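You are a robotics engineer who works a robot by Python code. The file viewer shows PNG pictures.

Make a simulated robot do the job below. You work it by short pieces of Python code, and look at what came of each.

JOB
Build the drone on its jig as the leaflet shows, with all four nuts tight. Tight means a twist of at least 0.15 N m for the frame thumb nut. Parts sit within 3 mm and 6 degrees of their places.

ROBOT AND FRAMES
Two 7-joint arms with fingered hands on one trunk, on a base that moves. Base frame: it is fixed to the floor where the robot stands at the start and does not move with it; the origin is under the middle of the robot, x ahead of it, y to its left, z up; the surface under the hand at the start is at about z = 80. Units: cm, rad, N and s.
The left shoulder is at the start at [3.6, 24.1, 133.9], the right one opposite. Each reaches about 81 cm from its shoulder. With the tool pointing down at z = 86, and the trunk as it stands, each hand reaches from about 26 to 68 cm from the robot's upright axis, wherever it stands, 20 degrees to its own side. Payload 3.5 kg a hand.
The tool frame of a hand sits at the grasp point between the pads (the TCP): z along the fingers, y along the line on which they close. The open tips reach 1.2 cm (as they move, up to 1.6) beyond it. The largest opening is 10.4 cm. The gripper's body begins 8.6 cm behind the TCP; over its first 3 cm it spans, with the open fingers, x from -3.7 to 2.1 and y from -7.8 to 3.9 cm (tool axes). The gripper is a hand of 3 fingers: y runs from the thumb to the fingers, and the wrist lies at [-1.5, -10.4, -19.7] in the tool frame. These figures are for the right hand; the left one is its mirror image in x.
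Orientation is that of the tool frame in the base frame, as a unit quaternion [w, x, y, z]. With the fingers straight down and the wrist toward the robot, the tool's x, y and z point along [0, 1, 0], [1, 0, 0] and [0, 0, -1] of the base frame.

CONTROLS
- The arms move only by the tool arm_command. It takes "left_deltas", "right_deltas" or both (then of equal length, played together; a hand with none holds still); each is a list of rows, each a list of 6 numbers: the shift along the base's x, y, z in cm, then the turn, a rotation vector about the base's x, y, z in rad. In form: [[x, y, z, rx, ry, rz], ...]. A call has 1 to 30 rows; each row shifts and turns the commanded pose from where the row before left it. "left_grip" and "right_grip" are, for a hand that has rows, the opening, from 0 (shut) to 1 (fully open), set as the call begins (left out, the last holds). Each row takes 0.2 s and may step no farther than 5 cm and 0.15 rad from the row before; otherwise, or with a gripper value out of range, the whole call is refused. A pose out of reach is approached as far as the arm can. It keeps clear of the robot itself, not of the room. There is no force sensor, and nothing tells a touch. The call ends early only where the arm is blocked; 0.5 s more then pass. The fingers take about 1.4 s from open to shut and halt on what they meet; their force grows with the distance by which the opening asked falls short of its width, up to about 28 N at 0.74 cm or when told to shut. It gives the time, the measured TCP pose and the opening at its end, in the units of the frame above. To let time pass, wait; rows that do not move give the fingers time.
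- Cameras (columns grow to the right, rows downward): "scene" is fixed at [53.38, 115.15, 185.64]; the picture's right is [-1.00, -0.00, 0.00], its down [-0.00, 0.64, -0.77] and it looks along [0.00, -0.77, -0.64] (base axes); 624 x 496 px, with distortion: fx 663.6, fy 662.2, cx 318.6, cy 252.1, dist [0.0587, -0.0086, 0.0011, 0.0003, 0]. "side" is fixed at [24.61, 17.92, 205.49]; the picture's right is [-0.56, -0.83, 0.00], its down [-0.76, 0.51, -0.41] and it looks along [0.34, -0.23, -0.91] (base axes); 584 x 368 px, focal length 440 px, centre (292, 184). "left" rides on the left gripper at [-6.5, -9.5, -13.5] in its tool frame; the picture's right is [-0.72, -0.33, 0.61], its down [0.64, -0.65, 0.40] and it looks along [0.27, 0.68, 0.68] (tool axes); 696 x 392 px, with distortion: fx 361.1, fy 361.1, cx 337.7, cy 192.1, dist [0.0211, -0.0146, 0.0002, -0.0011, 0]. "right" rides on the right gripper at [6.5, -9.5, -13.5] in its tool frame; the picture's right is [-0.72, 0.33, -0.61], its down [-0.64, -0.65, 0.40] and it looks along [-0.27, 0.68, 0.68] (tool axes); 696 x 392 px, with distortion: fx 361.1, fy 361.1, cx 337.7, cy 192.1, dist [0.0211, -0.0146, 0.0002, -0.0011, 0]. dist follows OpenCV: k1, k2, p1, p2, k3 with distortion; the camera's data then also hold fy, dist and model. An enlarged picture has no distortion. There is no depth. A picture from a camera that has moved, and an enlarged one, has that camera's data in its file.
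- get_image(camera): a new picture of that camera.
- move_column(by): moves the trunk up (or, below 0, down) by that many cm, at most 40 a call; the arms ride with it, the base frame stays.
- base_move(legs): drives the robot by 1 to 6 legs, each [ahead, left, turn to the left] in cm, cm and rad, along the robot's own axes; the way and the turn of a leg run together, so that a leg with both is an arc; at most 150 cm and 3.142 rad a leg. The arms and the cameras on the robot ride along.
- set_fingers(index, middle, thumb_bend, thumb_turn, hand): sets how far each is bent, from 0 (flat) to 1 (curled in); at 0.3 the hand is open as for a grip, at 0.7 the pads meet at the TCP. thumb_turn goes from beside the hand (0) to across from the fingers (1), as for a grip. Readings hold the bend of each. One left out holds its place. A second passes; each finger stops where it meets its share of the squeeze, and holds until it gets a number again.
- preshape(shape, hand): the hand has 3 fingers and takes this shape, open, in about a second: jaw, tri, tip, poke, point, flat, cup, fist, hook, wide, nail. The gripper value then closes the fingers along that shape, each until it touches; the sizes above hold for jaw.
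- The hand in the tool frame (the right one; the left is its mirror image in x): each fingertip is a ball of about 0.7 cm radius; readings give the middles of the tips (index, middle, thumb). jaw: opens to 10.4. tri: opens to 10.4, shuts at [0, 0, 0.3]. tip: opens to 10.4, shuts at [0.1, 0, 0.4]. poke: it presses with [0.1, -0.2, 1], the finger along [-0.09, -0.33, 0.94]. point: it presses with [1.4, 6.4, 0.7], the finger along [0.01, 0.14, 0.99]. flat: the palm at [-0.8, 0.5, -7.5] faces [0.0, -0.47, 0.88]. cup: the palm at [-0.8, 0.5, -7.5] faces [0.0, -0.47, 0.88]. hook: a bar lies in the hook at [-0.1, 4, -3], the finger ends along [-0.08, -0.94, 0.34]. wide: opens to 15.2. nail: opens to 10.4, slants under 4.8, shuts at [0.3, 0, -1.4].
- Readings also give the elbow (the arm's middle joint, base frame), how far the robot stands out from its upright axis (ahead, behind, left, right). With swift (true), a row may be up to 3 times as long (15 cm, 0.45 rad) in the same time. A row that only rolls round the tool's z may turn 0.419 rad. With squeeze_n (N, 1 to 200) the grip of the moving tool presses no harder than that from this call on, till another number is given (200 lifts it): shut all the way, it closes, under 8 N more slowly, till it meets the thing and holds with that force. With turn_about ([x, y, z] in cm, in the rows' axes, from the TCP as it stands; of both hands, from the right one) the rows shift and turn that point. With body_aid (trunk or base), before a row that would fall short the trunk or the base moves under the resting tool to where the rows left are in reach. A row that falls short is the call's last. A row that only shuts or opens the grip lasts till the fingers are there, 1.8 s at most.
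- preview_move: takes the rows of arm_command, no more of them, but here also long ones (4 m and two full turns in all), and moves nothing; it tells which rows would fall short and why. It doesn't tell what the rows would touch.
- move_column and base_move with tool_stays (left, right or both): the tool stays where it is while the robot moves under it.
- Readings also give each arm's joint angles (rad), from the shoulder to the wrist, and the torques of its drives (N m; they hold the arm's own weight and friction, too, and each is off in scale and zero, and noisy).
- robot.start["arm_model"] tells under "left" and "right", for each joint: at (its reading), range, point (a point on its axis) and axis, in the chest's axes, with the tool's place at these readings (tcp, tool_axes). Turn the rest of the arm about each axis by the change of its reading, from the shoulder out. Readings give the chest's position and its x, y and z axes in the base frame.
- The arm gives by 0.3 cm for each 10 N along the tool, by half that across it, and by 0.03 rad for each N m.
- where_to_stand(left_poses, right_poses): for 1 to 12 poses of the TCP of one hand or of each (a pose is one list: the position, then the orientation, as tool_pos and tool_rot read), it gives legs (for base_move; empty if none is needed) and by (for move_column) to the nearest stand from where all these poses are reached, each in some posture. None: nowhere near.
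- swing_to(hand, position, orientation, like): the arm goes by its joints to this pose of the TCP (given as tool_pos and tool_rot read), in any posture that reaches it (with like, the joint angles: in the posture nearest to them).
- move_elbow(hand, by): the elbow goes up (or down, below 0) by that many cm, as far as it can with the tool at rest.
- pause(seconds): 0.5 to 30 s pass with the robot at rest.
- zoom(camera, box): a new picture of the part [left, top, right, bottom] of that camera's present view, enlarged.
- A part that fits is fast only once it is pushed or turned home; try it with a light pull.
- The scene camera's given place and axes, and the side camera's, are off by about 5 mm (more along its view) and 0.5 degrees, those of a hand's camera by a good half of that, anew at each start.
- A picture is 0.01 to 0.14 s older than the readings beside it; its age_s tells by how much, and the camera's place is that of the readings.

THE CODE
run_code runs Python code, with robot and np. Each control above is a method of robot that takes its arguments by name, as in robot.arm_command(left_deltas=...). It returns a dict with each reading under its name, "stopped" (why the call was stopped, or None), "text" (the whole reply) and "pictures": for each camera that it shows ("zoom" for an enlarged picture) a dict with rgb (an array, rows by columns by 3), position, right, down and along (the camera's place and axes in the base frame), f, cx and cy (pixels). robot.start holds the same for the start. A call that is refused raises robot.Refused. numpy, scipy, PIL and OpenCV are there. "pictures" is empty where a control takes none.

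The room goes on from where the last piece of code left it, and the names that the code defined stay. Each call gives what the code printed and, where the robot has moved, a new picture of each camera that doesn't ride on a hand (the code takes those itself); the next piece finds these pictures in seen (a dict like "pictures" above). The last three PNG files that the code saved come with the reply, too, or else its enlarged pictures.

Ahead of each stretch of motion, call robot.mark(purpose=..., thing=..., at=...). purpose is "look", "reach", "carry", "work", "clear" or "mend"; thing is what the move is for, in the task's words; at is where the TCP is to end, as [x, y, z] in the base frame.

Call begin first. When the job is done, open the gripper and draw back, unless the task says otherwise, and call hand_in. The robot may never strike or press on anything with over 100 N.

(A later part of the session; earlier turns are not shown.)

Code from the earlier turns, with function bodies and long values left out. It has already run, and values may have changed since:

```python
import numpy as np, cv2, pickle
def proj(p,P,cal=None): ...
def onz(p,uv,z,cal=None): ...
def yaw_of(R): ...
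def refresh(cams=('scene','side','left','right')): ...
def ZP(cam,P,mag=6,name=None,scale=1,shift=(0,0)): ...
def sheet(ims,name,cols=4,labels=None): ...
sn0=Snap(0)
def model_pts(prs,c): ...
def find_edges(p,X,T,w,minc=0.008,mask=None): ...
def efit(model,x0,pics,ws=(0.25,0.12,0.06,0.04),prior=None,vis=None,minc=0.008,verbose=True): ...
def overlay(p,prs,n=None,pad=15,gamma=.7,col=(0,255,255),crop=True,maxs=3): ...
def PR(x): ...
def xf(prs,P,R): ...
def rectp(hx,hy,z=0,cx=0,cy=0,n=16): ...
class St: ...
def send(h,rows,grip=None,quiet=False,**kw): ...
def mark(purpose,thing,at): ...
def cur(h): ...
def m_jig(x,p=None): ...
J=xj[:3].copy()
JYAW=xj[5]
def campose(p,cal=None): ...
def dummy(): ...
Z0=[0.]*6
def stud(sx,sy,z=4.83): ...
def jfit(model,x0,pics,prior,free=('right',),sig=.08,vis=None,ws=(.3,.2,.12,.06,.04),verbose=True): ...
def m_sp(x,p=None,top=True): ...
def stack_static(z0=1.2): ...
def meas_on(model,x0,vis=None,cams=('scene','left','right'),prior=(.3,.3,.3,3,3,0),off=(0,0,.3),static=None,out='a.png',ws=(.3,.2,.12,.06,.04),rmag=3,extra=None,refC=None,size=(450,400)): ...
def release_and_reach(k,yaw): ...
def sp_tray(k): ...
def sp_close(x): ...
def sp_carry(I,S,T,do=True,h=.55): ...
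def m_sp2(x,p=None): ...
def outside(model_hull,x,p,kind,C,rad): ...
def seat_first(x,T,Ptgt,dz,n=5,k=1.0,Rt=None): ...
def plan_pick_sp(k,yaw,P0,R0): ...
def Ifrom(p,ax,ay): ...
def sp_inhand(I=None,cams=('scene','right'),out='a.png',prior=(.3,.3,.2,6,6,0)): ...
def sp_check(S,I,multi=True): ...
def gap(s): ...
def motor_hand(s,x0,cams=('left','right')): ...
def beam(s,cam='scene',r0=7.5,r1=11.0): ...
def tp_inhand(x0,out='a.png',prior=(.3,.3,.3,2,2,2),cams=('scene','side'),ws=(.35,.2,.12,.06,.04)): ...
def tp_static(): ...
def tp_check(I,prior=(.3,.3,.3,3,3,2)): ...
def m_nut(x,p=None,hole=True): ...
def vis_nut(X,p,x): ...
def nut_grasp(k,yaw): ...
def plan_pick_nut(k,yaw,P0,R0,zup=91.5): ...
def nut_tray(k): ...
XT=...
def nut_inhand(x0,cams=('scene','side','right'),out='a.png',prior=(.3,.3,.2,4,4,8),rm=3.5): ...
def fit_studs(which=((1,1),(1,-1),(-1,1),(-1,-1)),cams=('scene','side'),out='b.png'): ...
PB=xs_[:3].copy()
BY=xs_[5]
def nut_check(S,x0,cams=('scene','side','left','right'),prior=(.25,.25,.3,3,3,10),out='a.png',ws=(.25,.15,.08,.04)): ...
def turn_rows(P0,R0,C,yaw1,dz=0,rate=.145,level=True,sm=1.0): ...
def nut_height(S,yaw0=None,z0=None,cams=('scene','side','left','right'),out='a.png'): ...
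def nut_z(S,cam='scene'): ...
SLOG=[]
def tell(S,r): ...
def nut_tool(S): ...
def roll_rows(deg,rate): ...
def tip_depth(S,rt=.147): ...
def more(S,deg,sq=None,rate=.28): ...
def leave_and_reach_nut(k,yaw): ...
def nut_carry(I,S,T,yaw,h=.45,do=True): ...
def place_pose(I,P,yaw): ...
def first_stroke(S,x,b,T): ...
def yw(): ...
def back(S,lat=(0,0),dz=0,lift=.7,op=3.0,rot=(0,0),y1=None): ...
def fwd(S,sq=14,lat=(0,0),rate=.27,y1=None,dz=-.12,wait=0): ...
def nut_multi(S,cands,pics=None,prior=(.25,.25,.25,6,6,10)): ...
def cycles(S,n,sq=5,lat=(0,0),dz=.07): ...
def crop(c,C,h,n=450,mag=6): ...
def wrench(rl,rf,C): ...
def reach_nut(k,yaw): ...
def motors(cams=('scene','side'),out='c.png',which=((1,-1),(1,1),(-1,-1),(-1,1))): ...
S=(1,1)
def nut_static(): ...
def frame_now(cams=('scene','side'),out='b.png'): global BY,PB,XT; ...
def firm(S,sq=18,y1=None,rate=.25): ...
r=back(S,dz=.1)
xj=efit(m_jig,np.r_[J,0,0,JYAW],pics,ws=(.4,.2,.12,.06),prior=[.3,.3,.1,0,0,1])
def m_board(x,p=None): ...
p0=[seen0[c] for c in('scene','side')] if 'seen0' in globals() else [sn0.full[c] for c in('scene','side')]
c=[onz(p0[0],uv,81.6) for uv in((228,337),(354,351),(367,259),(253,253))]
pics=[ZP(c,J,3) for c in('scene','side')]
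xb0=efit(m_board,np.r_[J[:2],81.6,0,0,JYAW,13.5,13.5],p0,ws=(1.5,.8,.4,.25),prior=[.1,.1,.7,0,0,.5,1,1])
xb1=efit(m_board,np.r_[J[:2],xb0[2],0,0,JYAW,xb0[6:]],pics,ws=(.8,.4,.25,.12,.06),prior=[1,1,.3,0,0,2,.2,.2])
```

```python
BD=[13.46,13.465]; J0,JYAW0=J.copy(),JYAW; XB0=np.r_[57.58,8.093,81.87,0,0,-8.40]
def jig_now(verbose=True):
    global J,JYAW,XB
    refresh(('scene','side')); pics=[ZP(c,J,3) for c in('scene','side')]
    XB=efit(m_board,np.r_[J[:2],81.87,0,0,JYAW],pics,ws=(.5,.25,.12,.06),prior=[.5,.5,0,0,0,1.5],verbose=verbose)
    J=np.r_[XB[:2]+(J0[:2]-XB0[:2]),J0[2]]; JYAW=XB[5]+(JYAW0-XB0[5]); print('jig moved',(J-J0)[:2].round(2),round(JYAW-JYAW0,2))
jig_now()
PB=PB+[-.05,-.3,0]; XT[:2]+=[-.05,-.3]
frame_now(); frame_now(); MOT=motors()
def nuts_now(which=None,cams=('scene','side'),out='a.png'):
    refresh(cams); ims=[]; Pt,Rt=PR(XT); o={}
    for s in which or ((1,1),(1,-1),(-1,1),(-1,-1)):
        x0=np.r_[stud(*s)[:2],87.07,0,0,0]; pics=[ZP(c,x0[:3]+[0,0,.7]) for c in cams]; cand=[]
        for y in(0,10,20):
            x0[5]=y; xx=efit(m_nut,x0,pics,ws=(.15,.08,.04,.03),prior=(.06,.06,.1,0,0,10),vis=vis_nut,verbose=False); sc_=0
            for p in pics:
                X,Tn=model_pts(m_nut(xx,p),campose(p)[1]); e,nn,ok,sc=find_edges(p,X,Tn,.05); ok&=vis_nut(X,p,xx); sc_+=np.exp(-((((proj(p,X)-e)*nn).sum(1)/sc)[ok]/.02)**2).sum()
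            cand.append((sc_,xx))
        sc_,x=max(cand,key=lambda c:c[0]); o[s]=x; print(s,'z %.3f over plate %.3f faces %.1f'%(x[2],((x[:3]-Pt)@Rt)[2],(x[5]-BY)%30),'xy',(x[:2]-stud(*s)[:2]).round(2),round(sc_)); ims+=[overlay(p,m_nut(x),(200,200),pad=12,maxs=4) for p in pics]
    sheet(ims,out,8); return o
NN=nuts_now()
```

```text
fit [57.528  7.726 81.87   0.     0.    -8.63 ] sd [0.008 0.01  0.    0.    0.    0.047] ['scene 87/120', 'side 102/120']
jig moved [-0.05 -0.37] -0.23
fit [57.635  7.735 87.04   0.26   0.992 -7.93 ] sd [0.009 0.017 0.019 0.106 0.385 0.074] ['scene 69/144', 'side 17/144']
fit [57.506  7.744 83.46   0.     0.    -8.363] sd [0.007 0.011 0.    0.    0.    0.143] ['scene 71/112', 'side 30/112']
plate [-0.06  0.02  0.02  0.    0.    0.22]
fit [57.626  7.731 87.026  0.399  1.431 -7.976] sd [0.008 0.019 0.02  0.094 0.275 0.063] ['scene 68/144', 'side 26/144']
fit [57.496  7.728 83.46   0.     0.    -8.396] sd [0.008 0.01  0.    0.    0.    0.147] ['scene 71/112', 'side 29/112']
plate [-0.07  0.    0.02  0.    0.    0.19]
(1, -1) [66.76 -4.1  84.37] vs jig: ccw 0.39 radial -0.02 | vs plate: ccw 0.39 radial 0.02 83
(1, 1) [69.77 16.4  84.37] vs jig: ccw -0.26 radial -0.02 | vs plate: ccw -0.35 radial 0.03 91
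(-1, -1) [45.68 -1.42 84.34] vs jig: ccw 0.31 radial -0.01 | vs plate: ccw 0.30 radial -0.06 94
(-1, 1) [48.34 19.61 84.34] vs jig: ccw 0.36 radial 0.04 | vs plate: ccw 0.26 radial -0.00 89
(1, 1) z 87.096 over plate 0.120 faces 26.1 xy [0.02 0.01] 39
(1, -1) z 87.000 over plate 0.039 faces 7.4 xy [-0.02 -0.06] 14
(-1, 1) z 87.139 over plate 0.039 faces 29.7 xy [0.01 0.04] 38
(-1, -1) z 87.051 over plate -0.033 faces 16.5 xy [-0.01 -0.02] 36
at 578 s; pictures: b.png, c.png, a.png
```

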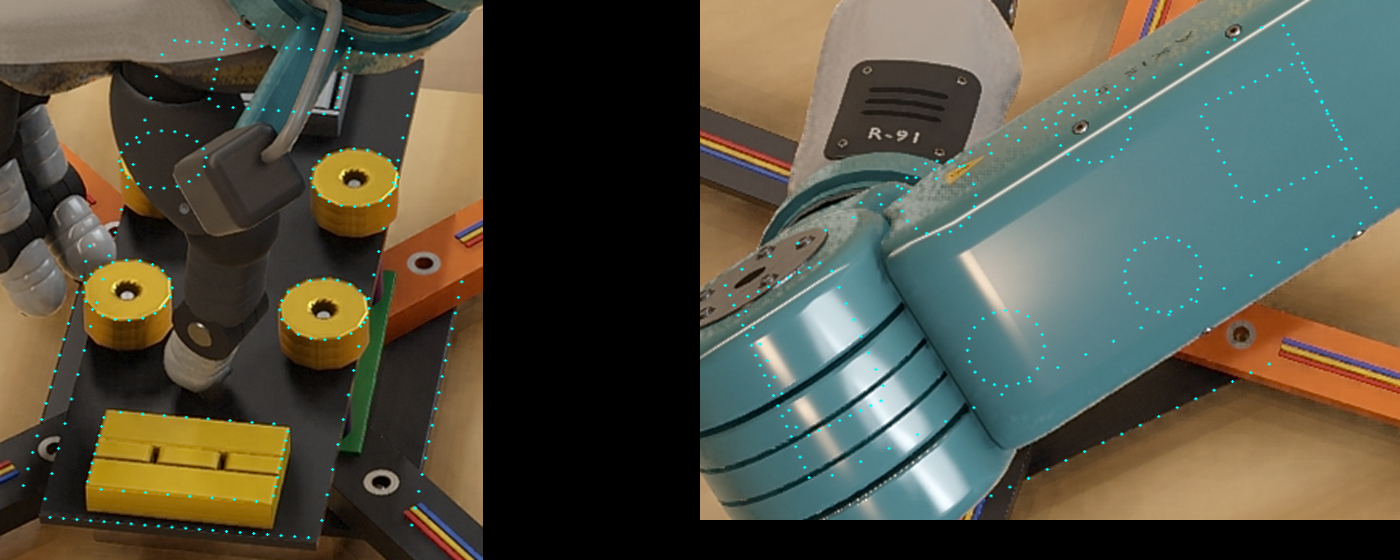

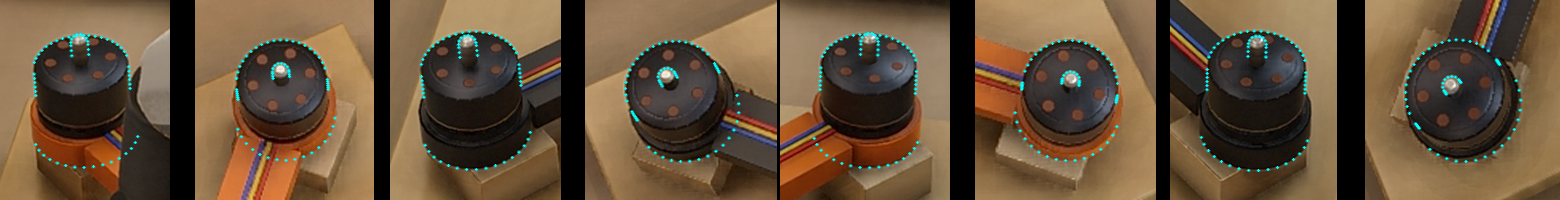

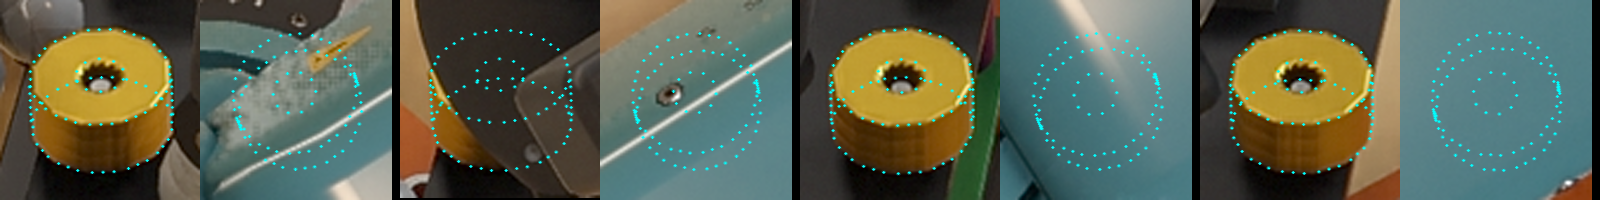

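```python
XT[2:5]=[87.06,0,0]
P=cur('right')[0]; e=P[:2]-stud(*S)[:2]; print(e)
r=back(S,lat=np.array([.03,.07])-e,dz=.14); tell(S,r); d,t,im=tip_depth(S)
frame_now(); NN=nuts_now()
```

```text
[0.185 0.382]
t 581.3 tcp-stud [-0.16 -0.19  1.37] ang [  0.   -0.1 133.9] w 3.01 elb 113 q6 -1.38 tq [0.52, 0.02, 0.09] 
   in tool [-0.04 -0.06  1.39] faces: world 18.2 hand 4.3 [36, 38, 39]
   tip depth 0.254 (far edge -0.075, width 0.29, side -0.01)
fit [57.587  7.743 87.055  0.126  0.16  -8.461] sd [0.006 0.008 0.013 0.082 0.236 0.049] ['scene 95/144', 'side 84/144']
fit [57.501  7.706 83.46   0.     0.    -8.565] sd [0.006 0.008 0.    0.    0.    0.123] ['scene 72/112', 'side 71/112']
plate [-0.06 -0.02  0.02  0.    0.    0.02]
(1, 1) z 87.066 over plate 0.014 faces 26.5 xy [0.01 0.  ] 46
(1, -1) z 87.059 over plate 0.015 faces 8.1 xy [ 0.01 -0.  ] 33
(-1, 1) z 87.089 over plate 0.023 faces 0.3 xy [0.01 0.01] 79
(-1, -1) z 87.050 over plate -0.009 faces 16.9 xy [ 0.01 -0.01] 75
at 581 s; pictures: scene, side, b.png, a.png
```

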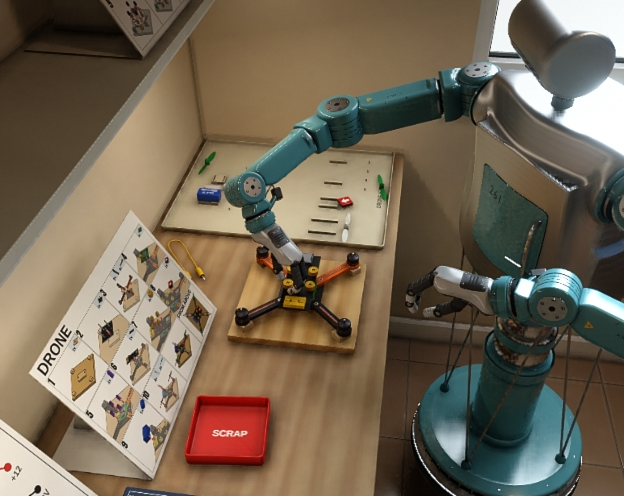

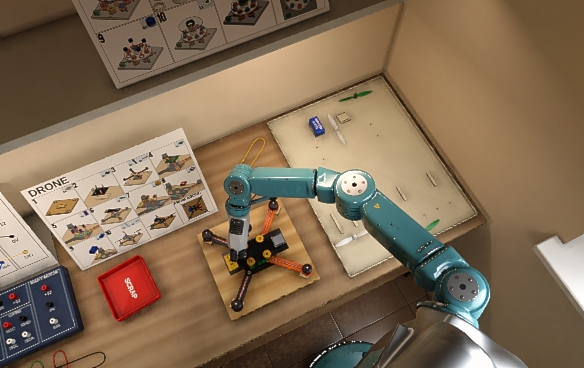

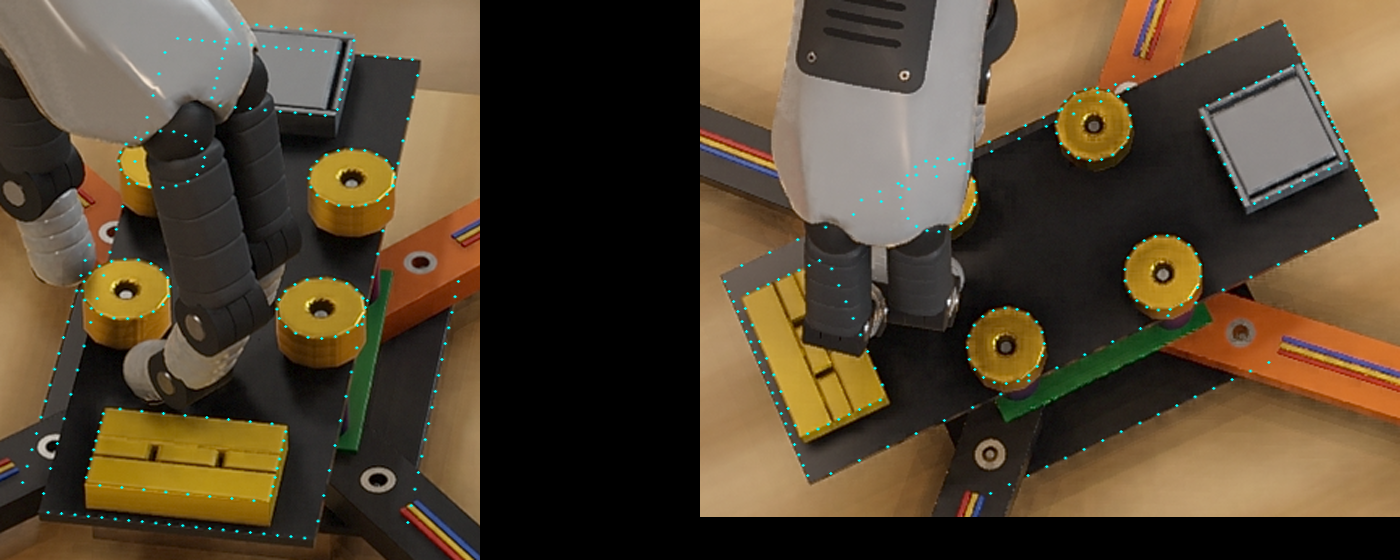

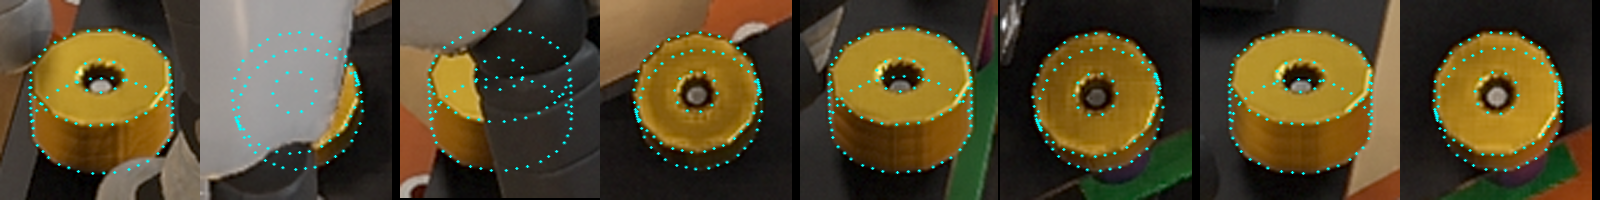

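```python
def tight(S,deg,op=1.0,close=True,rate=.15,dz=-.12):
    rows=([Z0,[0,0,dz,0,0,0],Z0] if close else [])+roll_rows(-deg,rate)
    kw=dict(grip=op/10.4,squeeze_n=200) if close else {}
    r=send('right',rows,quiet=True,**kw); SLOG.append(('shut',S,r)); tell(S,r); print('   tips',r['right_fingertips'],r['right_joint torques'])
    d,t,im=tip_depth(S); C=np.r_[stud(*S)[:2],88.0]; refresh(); sheet([im,crop('right',C,3,400,mag=2.2),crop('scene',C,3.5,400),crop('side',C,3.5,400)],'a.png',4); return r
rl=tight(S,45)
```

```text
t 584.3 tcp-stud [-0.19  0.12  1.29] ang [-0.4 -0.3 89. ] w 1.43 elb 115 q6 -0.75 tq [0.3, 0.68, 0.12] 
   tips [[0.69, 1.28, 0.43], [-1.09, 1.29, 0.25], [-0.25, -1.47, 0.33]] [13.02, 0.98, 5.97, 0.49, 0.3, 0.68, 0.12]
   in tool [-0.3   0.11  1.51] faces: world 19.0 hand 20.1 [18, 18, 18]
   tip depth 0.212 (far edge -0.040, width 0.32, side 0.03)
at 584 s; pictures: scene, side, a.png
```

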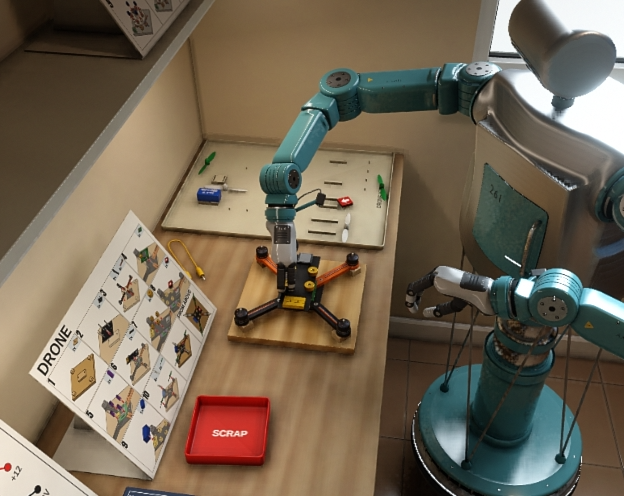

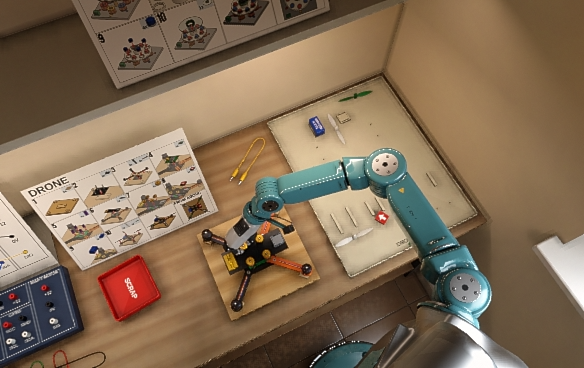

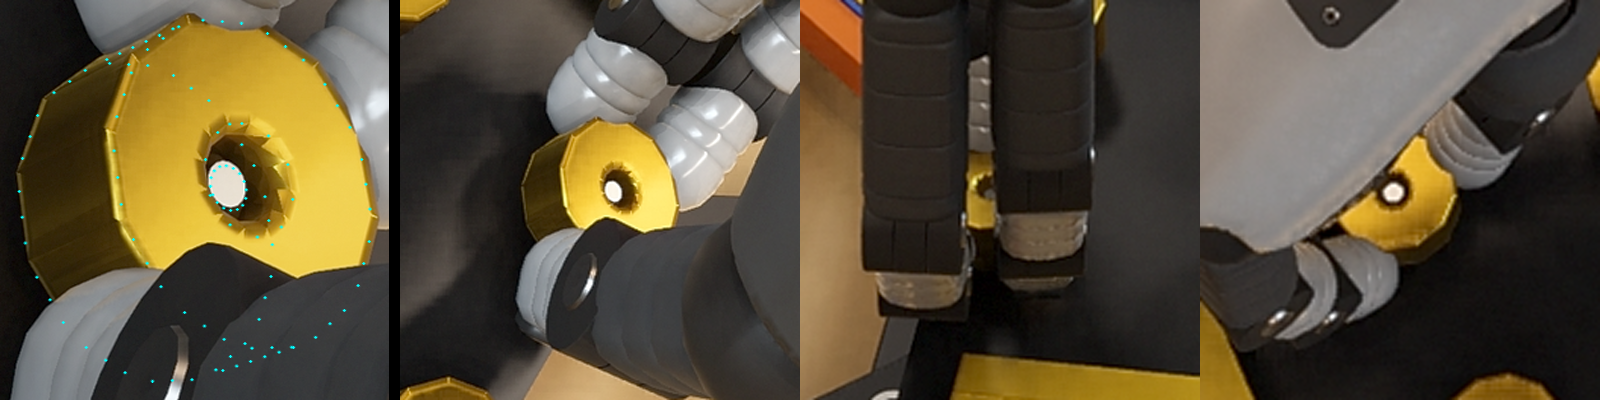

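```python
rl=tight(S,15,close=False)
```

```text
t 585.4 tcp-stud [-0.3   0.19  1.37] ang [-0.2 -0.1 74.2] w 1.5 elb 117 q6 -0.62 tq [-0.34, 0.09, 0.01] 
   tips [[0.66, 1.12, 0.39], [-1.09, 1.29, 0.25], [0.62, -1.35, 0.19]] [13.13, 2.17, 5.14, -1.1, -0.34, 0.09, 0.01]
   in tool [-0.29 -0.14  1.14] faces: world 4.5 hand 20.3 [18, 19, 14]
   tip depth -0.135 (far edge 0.267, width 0.53, side -0.11)
at 585 s; pictures: scene, side, a.png
```

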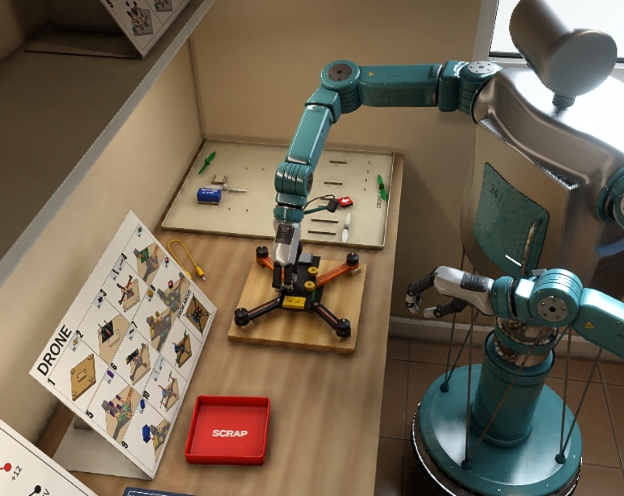

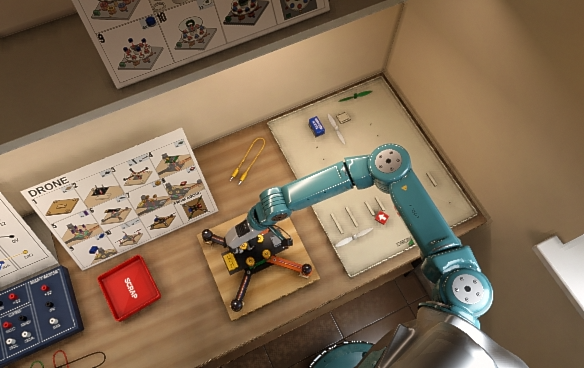

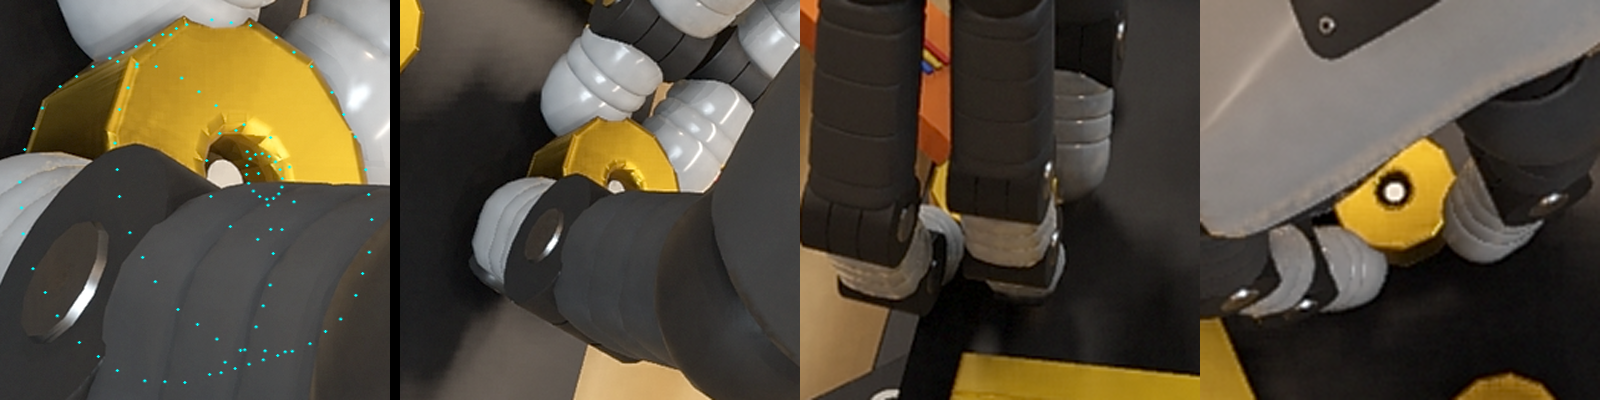

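```python
rf=send('right',[Z0],grip=2.9/10.4,quiet=True); tell(S,rf); print(rf['right_fingertips'],rf['right_joint torques']); wrench(rl,rf,np.r_[stud(*S)[:2],88.05])
print('earlier 45 deg reading against the same reference:'); wrench(SLOG[-2][2],rf,np.r_[stud(*S)[:2],88.05])
d,t,im=tip_depth(S); jig_now(False); frame_now(); NN=nuts_now(out='c.png'); sheet([im],'a.png',1)
```

```text
t 586.8 tcp-stud [-0.12 -0.09  1.32] ang [-0.3 -0.2 74.2] w 2.95 elb 117 q6 -0.62 tq [0.2, 0.47, 0.0] 
[[0.56, 2.05, 0.37], [-1.12, 2.06, 0.34], [0.08, -2.19, 0.32]] [13.03, 0.55, 5.72, 0.14, 0.2, 0.47, 0.0]
dtau [ 0.1   1.62 -0.58 -1.24 -0.54 -0.38  0.01] F [ 2.2 -2.1 -0.7] twist cw 0.170 +- 0.080 res [ 0.2 -0.2 -0.   0.6 -0.9 -0.2  0.3]
earlier 45 deg reading against the same reference:
dtau [-0.01  0.43  0.25  0.35  0.1   0.21  0.12] F [-0.2  0.5  0.3] twist cw 0.137 +- 0.078 res [-0.4  1.2 -0.   1.  -0.2  0.5 -0. ]
   in tool [-0.18  0.06  1.23] faces: world 6.6 hand 22.4 [32, 33, 29]
   tip depth 0.253 (far edge -0.080, width 0.30, side -0.01)
jig moved [-0.05 -0.37] -0.24
fit [57.677  7.797 87.041 -0.059  0.14  -8.682] sd [0.007 0.008 0.011 0.081 0.241 0.054] ['scene 90/144', 'side 77/144']
fit [57.592  7.766 83.46   0.     0.    -8.793] sd [0.006 0.01  0.    0.    0.    0.142] ['scene 63/112', 'side 59/112']
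plate [ 0.03  0.04  0.02  0.    0.   -0.2 ]
(1, 1) z 87.066 over plate 0.033 faces 17.2 xy [0.02 0.02] 30
(1, -1) z 87.109 over plate 0.070 faces 3.7 xy [-0.    0.04] 23
(-1, 1) z 87.101 over plate 0.058 faces 0.4 xy [ 0.   -0.01] 77
(-1, -1) z 87.063 over plate 0.013 faces 18.9 xy [ 0.01 -0.01] 63
at 587 s; pictures: scene, side, b.png, c.png, a.png
```

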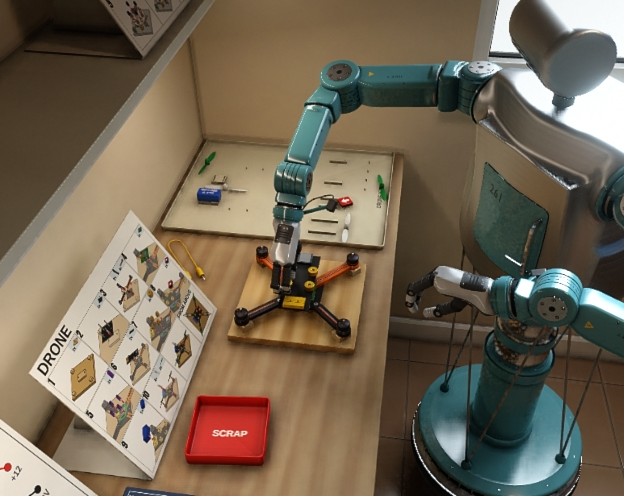

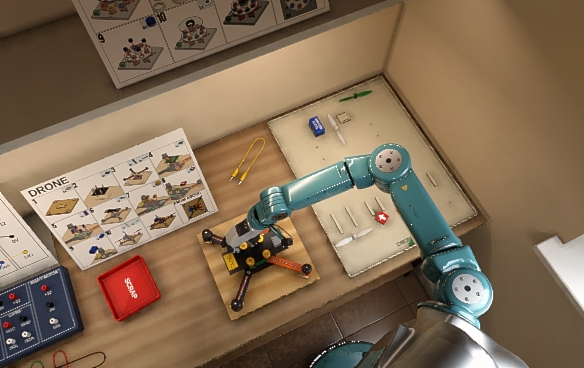

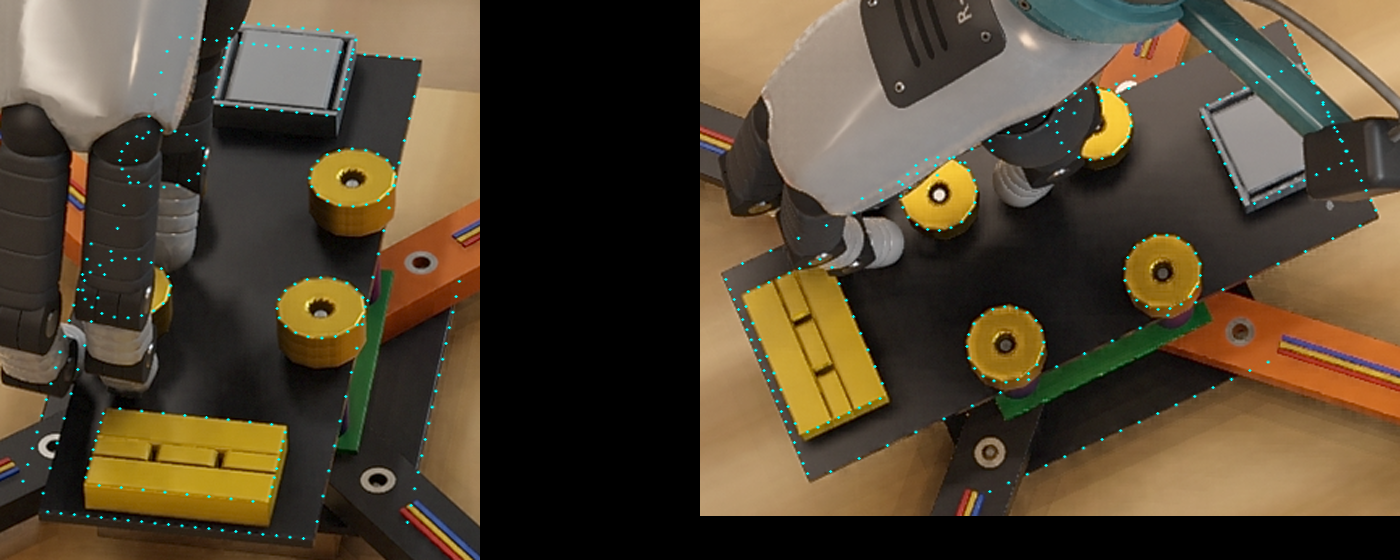

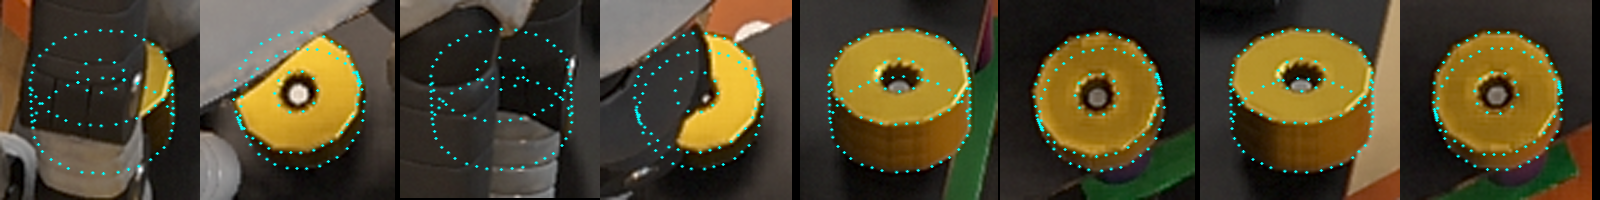

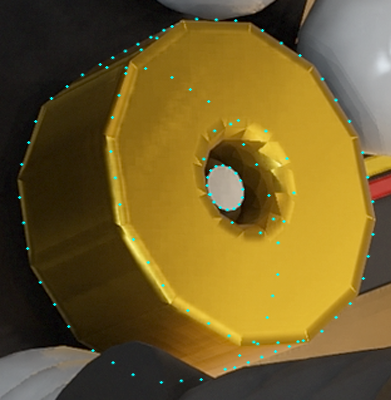

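```python
import inspect
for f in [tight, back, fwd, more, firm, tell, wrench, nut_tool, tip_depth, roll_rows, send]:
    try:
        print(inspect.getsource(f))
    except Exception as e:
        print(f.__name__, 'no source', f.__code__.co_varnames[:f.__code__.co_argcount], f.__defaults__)
print(St.r.keys())
dummy()
```

```text
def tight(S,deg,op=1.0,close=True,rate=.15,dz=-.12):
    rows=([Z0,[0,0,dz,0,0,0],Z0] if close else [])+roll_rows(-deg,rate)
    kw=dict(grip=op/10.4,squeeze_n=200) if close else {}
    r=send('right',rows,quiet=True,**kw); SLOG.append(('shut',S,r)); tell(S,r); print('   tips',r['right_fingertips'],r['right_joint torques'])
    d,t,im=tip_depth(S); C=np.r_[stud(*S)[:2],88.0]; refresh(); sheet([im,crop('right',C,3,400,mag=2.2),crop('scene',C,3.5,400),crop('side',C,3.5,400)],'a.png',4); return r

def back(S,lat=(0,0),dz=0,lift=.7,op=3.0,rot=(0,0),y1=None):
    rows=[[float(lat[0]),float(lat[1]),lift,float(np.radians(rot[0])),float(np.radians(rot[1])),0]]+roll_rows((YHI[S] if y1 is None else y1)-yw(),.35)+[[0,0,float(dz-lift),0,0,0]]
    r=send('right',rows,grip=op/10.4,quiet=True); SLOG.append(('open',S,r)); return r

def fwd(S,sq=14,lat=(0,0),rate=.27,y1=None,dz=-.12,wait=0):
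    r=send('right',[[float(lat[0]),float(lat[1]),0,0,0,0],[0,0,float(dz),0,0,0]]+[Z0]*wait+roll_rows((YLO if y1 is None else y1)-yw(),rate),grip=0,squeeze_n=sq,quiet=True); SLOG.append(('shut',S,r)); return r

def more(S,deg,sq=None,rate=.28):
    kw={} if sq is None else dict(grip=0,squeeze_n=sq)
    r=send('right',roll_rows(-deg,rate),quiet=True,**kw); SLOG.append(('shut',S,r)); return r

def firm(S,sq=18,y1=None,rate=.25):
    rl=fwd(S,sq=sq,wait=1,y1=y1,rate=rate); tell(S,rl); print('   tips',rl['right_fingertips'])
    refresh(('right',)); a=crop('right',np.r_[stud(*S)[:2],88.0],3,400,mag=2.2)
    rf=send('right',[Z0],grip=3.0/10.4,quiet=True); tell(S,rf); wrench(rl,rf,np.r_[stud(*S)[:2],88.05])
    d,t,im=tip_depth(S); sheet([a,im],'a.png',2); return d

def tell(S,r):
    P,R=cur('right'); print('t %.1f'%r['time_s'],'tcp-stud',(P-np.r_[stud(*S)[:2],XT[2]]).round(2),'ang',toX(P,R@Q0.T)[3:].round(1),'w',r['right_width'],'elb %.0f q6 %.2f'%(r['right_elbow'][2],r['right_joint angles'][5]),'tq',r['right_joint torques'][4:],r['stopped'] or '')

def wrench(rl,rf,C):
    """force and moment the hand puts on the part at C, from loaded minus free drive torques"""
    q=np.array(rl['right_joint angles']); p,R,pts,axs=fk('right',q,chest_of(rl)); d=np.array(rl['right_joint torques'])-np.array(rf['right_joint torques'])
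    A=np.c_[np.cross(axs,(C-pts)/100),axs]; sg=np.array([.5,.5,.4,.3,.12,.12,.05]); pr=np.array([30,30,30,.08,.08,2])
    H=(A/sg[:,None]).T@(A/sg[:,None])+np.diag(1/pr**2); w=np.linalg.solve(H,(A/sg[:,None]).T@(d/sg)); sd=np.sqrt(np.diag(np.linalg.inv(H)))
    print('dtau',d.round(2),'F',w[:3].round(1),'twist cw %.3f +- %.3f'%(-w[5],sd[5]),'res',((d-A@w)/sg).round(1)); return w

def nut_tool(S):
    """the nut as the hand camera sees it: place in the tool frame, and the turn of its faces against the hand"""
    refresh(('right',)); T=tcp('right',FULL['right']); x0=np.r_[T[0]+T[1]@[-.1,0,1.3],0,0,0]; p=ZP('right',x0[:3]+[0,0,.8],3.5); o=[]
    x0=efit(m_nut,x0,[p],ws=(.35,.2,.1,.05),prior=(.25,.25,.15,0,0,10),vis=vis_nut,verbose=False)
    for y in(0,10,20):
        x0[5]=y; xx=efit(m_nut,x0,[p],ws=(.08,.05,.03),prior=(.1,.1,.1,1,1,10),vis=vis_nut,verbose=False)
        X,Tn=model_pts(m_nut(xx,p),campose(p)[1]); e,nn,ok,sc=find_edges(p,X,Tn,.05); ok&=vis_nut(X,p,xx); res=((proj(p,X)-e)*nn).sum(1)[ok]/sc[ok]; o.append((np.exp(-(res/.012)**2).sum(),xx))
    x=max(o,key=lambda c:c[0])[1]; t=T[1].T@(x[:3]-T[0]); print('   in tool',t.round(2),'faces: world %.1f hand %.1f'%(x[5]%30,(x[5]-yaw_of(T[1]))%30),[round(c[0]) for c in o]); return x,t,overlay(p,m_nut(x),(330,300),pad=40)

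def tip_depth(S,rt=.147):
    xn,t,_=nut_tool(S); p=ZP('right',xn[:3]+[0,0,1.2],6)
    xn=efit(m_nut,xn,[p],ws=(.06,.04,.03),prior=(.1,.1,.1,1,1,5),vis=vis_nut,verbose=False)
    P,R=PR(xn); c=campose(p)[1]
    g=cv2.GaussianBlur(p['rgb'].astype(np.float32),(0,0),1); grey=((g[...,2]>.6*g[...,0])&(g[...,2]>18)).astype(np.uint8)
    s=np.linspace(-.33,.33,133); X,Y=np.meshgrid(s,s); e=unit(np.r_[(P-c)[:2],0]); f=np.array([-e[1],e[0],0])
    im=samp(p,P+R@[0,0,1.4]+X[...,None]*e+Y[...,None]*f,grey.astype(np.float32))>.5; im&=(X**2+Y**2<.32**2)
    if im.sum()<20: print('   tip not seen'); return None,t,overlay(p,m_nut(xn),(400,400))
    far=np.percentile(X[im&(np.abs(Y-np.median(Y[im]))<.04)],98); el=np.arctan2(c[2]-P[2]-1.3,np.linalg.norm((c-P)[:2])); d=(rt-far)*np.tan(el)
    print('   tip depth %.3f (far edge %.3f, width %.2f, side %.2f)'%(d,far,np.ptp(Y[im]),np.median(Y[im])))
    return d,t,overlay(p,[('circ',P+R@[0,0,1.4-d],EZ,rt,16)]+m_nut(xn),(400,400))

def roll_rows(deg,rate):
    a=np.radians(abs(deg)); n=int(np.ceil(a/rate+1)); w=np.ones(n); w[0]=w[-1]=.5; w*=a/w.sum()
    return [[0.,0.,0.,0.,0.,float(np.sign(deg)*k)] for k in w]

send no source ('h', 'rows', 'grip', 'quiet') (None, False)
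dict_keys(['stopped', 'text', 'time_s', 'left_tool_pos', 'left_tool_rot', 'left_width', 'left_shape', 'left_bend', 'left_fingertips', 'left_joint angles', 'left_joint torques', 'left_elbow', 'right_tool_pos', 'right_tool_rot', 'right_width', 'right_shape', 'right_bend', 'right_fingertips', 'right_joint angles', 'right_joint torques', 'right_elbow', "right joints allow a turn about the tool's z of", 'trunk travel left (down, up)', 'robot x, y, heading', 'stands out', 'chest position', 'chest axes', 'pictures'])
at 587 s; pictures: z.png
```

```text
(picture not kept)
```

```python
refresh()
print(St.r['text'])
C=np.r_[stud(*S)[:2],88.0]
d,t,im=tip_depth(S)
sheet([im,crop('right',C,4,500,mag=2),crop('scene',C,6,500),crop('side',C,6,500),crop('left',C,6,500)],'a.png',3)
```

```text
time_s: 586.8
left_tool_pos: [36.03, 35.45, 106.42]
left_tool_rot: [0.242, 0.789, 0.548, 0.136]
left_width: 1.19
left_shape: jaw
left_bend: [0.66, 0.66, 0.65, 1.0]
left_fingertips: [[-0.57, 1.12, 0.44], [1.1, 1.24, 0.36], [-0.02, -1.34, 0.38]]
left_joint angles: [0.648, 1.274, -0.51, 2.374, 1.218, -0.576, 0.251]
left_joint torques: [7.2, 6.7, 5.95, 1.12, 0.16, 0.78, 0.07]
left_elbow: [-6.64, 55.19, 112.35]
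right_tool_pos: [60.24, 9.9, 88.51]
right_tool_rot: [0.002, 0.138, 0.99, -0.003]
right_width: 2.95
right_shape: jaw
right_bend: [0.59, 0.59, 0.58, 1.0]
right_fingertips: [[0.56, 2.05, 0.37], [-1.12, 2.06, 0.34], [0.08, -2.19, 0.32]]
right_joint angles: [1.597, 0.775, -1.808, 1.59, 1.503, -0.623, -0.035]
right_joint torques: [13.03, 0.55, 5.72, 0.14, 0.2, 0.47, 0.0]
right_elbow: [48.37, -25.05, 116.7]
right joints allow a turn about the tool's z of: [0.0, -1.396]
trunk travel left (down, up): [-29.5, 45.9]
robot x, y, heading: [2.86, 1.64, 0.432]
stands out: [60.9, 24.0, 59.8, 50.3]
chest position: [7.08, 3.78, 120.23]
chest axes: [[0.9001, 0.4159, -0.1302], [-0.4194, 0.9078, 0.0], [0.1182, 0.0546, 0.9915]]
   in tool [-0.18  0.05  1.22] faces: world 6.5 hand 22.4 [32, 31, 26]
   tip depth 0.253 (far edge -0.080, width 0.30, side -0.01)
at 587 s; pictures: a.png
```

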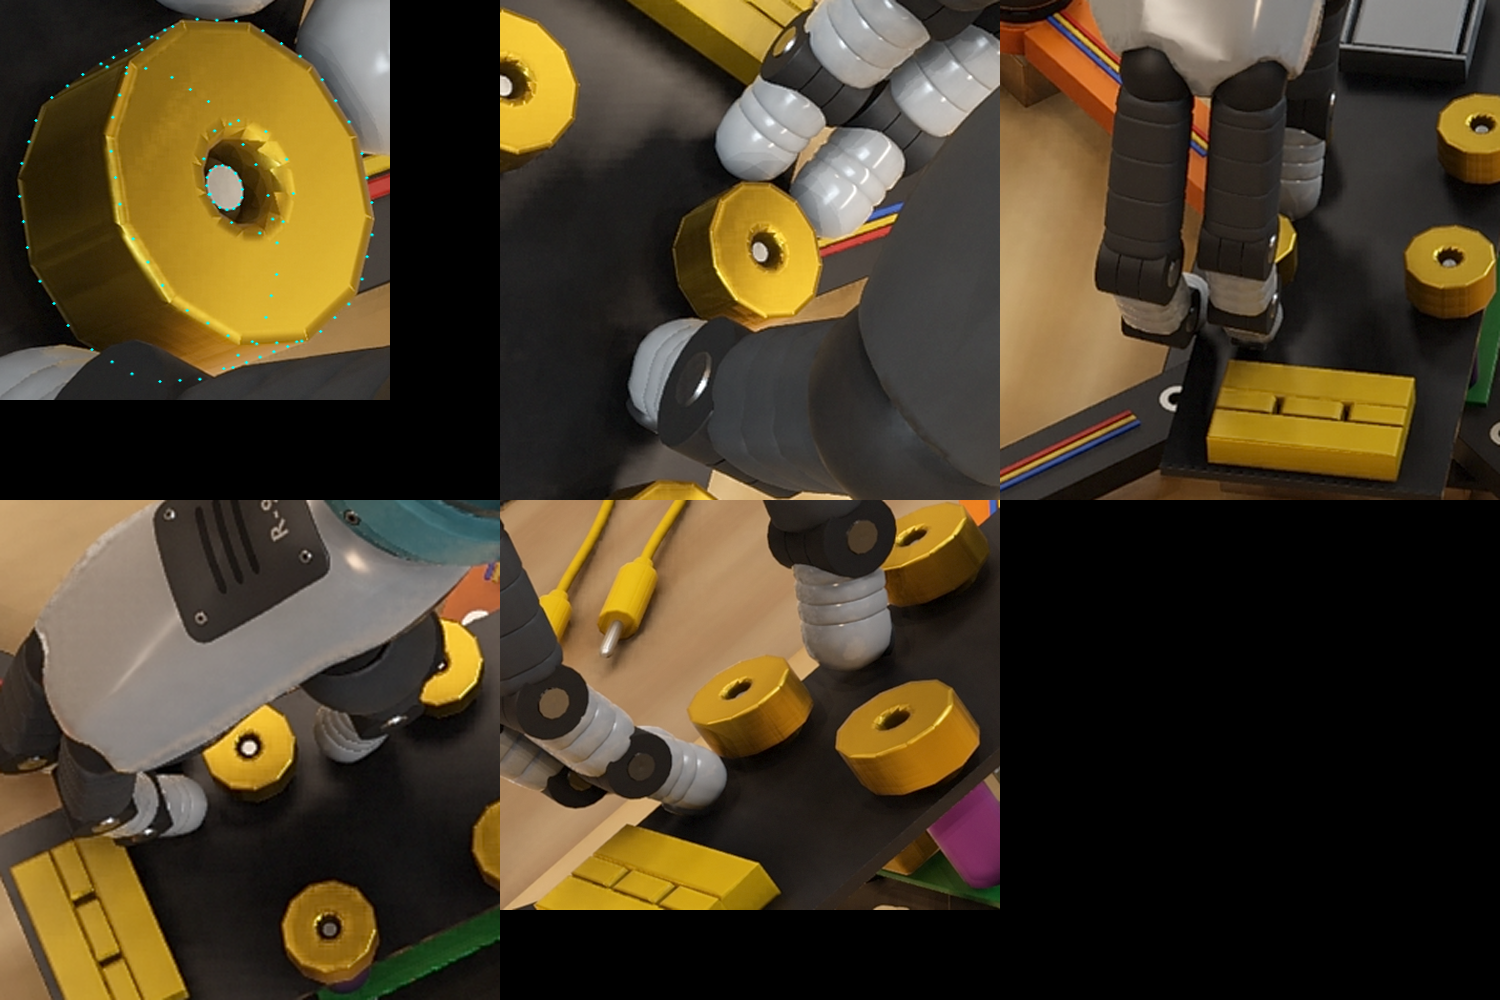

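```python
for k,S_,r in SLOG[-16:]:
    P=np.array(r['right_tool_pos']); 
    from scipy.spatial.transform import Rotation as Rr
    q=r['right_tool_rot']; R=Rr.from_quat([q[1],q[2],q[3],q[0]]).as_matrix()
    print(k,S_,'t',r['time_s'],'yaw %.1f'%yaw_of(R),'w',r['right_width'],r['right_bend'],r['right_fingertips'],r['right_joint torques'][3:])
motors()
dummy()
```

```text
shut (1, 1) t 532.1 yaw -41.2 w 1.28 [0.66, 0.67, 0.65, 1.0] [[0.61, 1.21, 0.41], [-1.05, 1.25, 0.39], [-0.16, -1.39, 0.15]] [0.41, -0.75, -0.26, 0.07]
open (1, 1) t 535.1 yaw 134.0 w 2.89 [0.59, 0.59, 0.58, 1.0] [[0.56, 2.15, 0.45], [-1.09, 2.21, 0.32], [-0.01, -2.36, 0.32]] [0.78, 0.53, 0.0, 0.11]
shut (1, 1) t 539.2 yaw -41.5 w 1.03 [0.66, 0.68, 0.65, 1.0] [[0.58, 1.26, 0.48], [-1.1, 1.05, 0.39], [-0.07, -1.38, 0.32]] [0.71, -0.37, -0.5, 0.03]
open (1, 1) t 542.1 yaw 134.4 w 3.0 [0.58, 0.58, 0.59, 1.0] [[0.69, 2.21, 0.39], [-1.09, 2.19, 0.39], [-0.12, -2.31, 0.33]] [0.94, 0.51, 0.03, 0.08]
shut (1, 1) t 546.3 yaw -41.5 w 1.0 [0.67, 0.68, 0.65, 1.0] [[0.62, 1.06, 0.43], [-1.05, 1.08, 0.32], [0.01, -1.28, 0.16]] [1.04, -0.23, -0.77, -0.05]
open (1, 1) t 549.2 yaw 133.8 w 3.08 [0.58, 0.59, 0.58, 1.0] [[0.68, 2.23, 0.44], [-1.09, 2.19, 0.41], [-0.02, -2.27, 0.34]] [1.1, 0.52, 0.05, 0.1]
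shut (1, 1) t 553.4 yaw -41.3 w 0.11 [0.63, 0.71, 0.66, 1.0] [[0.68, 0.87, 0.63], [-1.16, 0.51, 0.33], [-0.08, -1.3, 0.25]] [1.2, -0.23, -0.21, 0.0]
open (1, 1) t 556.4 yaw 134.2 w 3.04 [0.58, 0.59, 0.59, 1.0] [[0.55, 2.24, 0.39], [-1.05, 2.19, 0.42], [-0.02, -2.39, 0.3]] [0.84, 0.46, 0.06, 0.12]
shut (1, 1) t 561.0 yaw -41.3 w 1.13 [0.67, 0.68, 0.66, 1.0] [[0.66, 1.26, 0.32], [-1.18, 1.14, 0.37], [-0.09, -1.35, 0.32]] [0.08, -0.57, -0.35, 0.06]
open (1, 1) t 564.2 yaw 134.0 w 2.79 [0.59, 0.59, 0.59, 1.0] [[0.67, 2.15, 0.43], [-1.17, 2.26, 0.37], [0.02, -2.32, 0.26]] [0.29, 0.68, -0.12, 0.04]
shut (1, 1) t 568.5 yaw -41.3 w 0.6 [0.69, 0.7, 0.66, 1.0] [[0.85, 0.72, 0.39], [-1.07, 0.67, 0.3], [-0.38, -1.15, 0.1]] [0.22, -0.85, -0.48, 0.05]
open (1, 1) t 572.7 yaw 133.9 w 2.88 [0.58, 0.59, 0.59, 1.0] [[0.6, 2.14, 0.38], [-1.19, 2.11, 0.4], [0.0, -2.26, 0.33]] [0.94, 0.53, 0.07, 0.06]
shut (1, 1) t 577.3 yaw -41.3 w 0.09 [0.72, 0.7, 0.76, 0.97] [[0.5, 0.1, 0.22], [-1.2, 0.47, 0.38], [1.22, 0.46, -0.36]] [3.45, 1.2, 0.16, -0.09]
open (1, 1) t 581.3 yaw 133.9 w 3.01 [0.59, 0.59, 0.59, 1.0] [[0.51, 2.19, 0.36], [-1.05, 2.16, 0.38], [-0.01, -2.35, 0.29]] [1.01, 0.52, 0.02, 0.09]
shut (1, 1) t 584.3 yaw 89.0 w 1.43 [0.66, 0.66, 0.64, 1.0] [[0.69, 1.28, 0.43], [-1.09, 1.29, 0.25], [-0.25, -1.47, 0.33]] [0.49, 0.3, 0.68, 0.12]
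shut (1, 1) t 585.4 yaw 74.3 w 1.5 [0.67, 0.66, 0.64, 0.99] [[0.66, 1.12, 0.39], [-1.09, 1.29, 0.25], [0.62, -1.35, 0.19]] [-1.1, -0.34, 0.09, 0.01]
(1, -1) [66.84 -4.12 84.33] vs jig: ccw 0.44 radial 0.05 | vs plate: ccw 0.44 radial 0.06 59
(1, 1) [69.89 16.43 84.37] vs jig: ccw -0.31 radial 0.09 | vs plate: ccw -0.28 radial 0.04 88
(-1, -1) [45.76 -1.35 84.34] vs jig: ccw 0.30 radial -0.12 | vs plate: ccw 0.37 radial -0.06 93
(-1, 1) [48.47 19.7  84.35] vs jig: ccw 0.20 radial 0.03 | vs plate: ccw 0.31 radial 0.02 90
at 587 s; pictures: c.png, z.png
```

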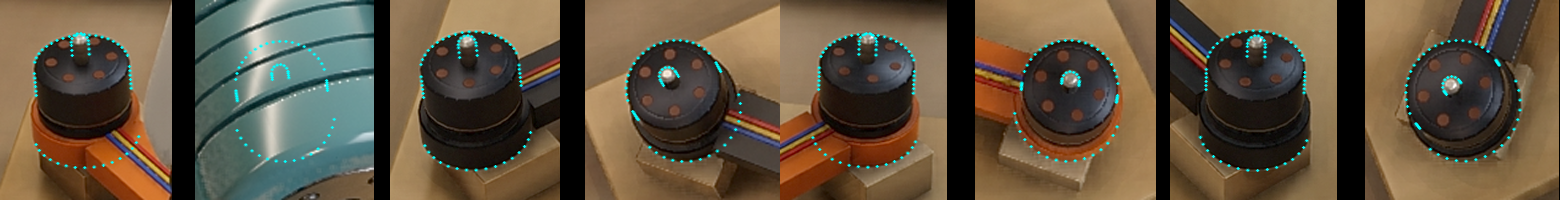

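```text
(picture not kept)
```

```python
def tight2(S,deg,op=None,lat=(0,0),dz=0,rate=.15,show=True):
    """(close to a set opening and) turn clockwise; lat is in tool x,y"""
    P,R=cur('right'); l=R@np.r_[lat,0]
    rows=([[float(l[0]),float(l[1]),0,0,0,0],[0,0,float(dz),0,0,0],Z0] if op is not None else [])+roll_rows(-deg,rate)
    if op is None and np.any(lat):
        for r_ in rows: r_[0]=float(l[0]/len(rows)); r_[1]=float(l[1]/len(rows))
    kw=dict(grip=op/10.4,squeeze_n=200) if op is not None else {}
    r=send('right',rows,quiet=True,**kw); SLOG.append(('shut',S,r)); tell(S,r); print('   tips',r['right_fingertips'],r['right_joint torques'])
    d,t,im=tip_depth(S); C=np.r_[stud(*S)[:2],88.0]
    if show: refresh(); sheet([im,crop('right',C,3,400,mag=2.2),crop('scene',C,3.5,400),crop('left',C,3.5,400)],'a.png',4)
    return r
rfree=St.r
mark('work','frame thumb nut',list(np.r_[stud(*S)[:2],88.35]))
r=tight2(S,25,op=1.0,lat=(-.13,0),dz=-.12)
wrench(r,rfree,np.r_[stud(*S)[:2],88.05])
```

```text
t 588.7 tcp-stud [ 0.01 -0.02  1.35] ang [-0.3 -0.2 49. ] w 0.75 elb 116 q6 -0.80 tq [0.09, 0.42, 0.1] 
   tips [[0.69, 1.16, 0.51], [-1.23, 0.93, 0.39], [-0.01, -1.41, 0.29]] [10.17, -0.36, 4.32, 0.55, 0.09, 0.42, 0.1]
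   in tool [0.03 0.13 1.32] faces: world 2.5 hand 13.4 [24, 24, 22]
   tip depth 0.255 (far edge -0.080, width 0.28, side 0.01)
dtau [-2.86 -0.91 -1.4   0.41 -0.11 -0.05  0.1 ] F [ 0.8  2.9 -6.1] twist cw 0.097 +- 0.075 res [-1.  -0.   0.4  1.8 -2.1 -0.7  0.5]
at 589 s; pictures: scene, side, a.png
```

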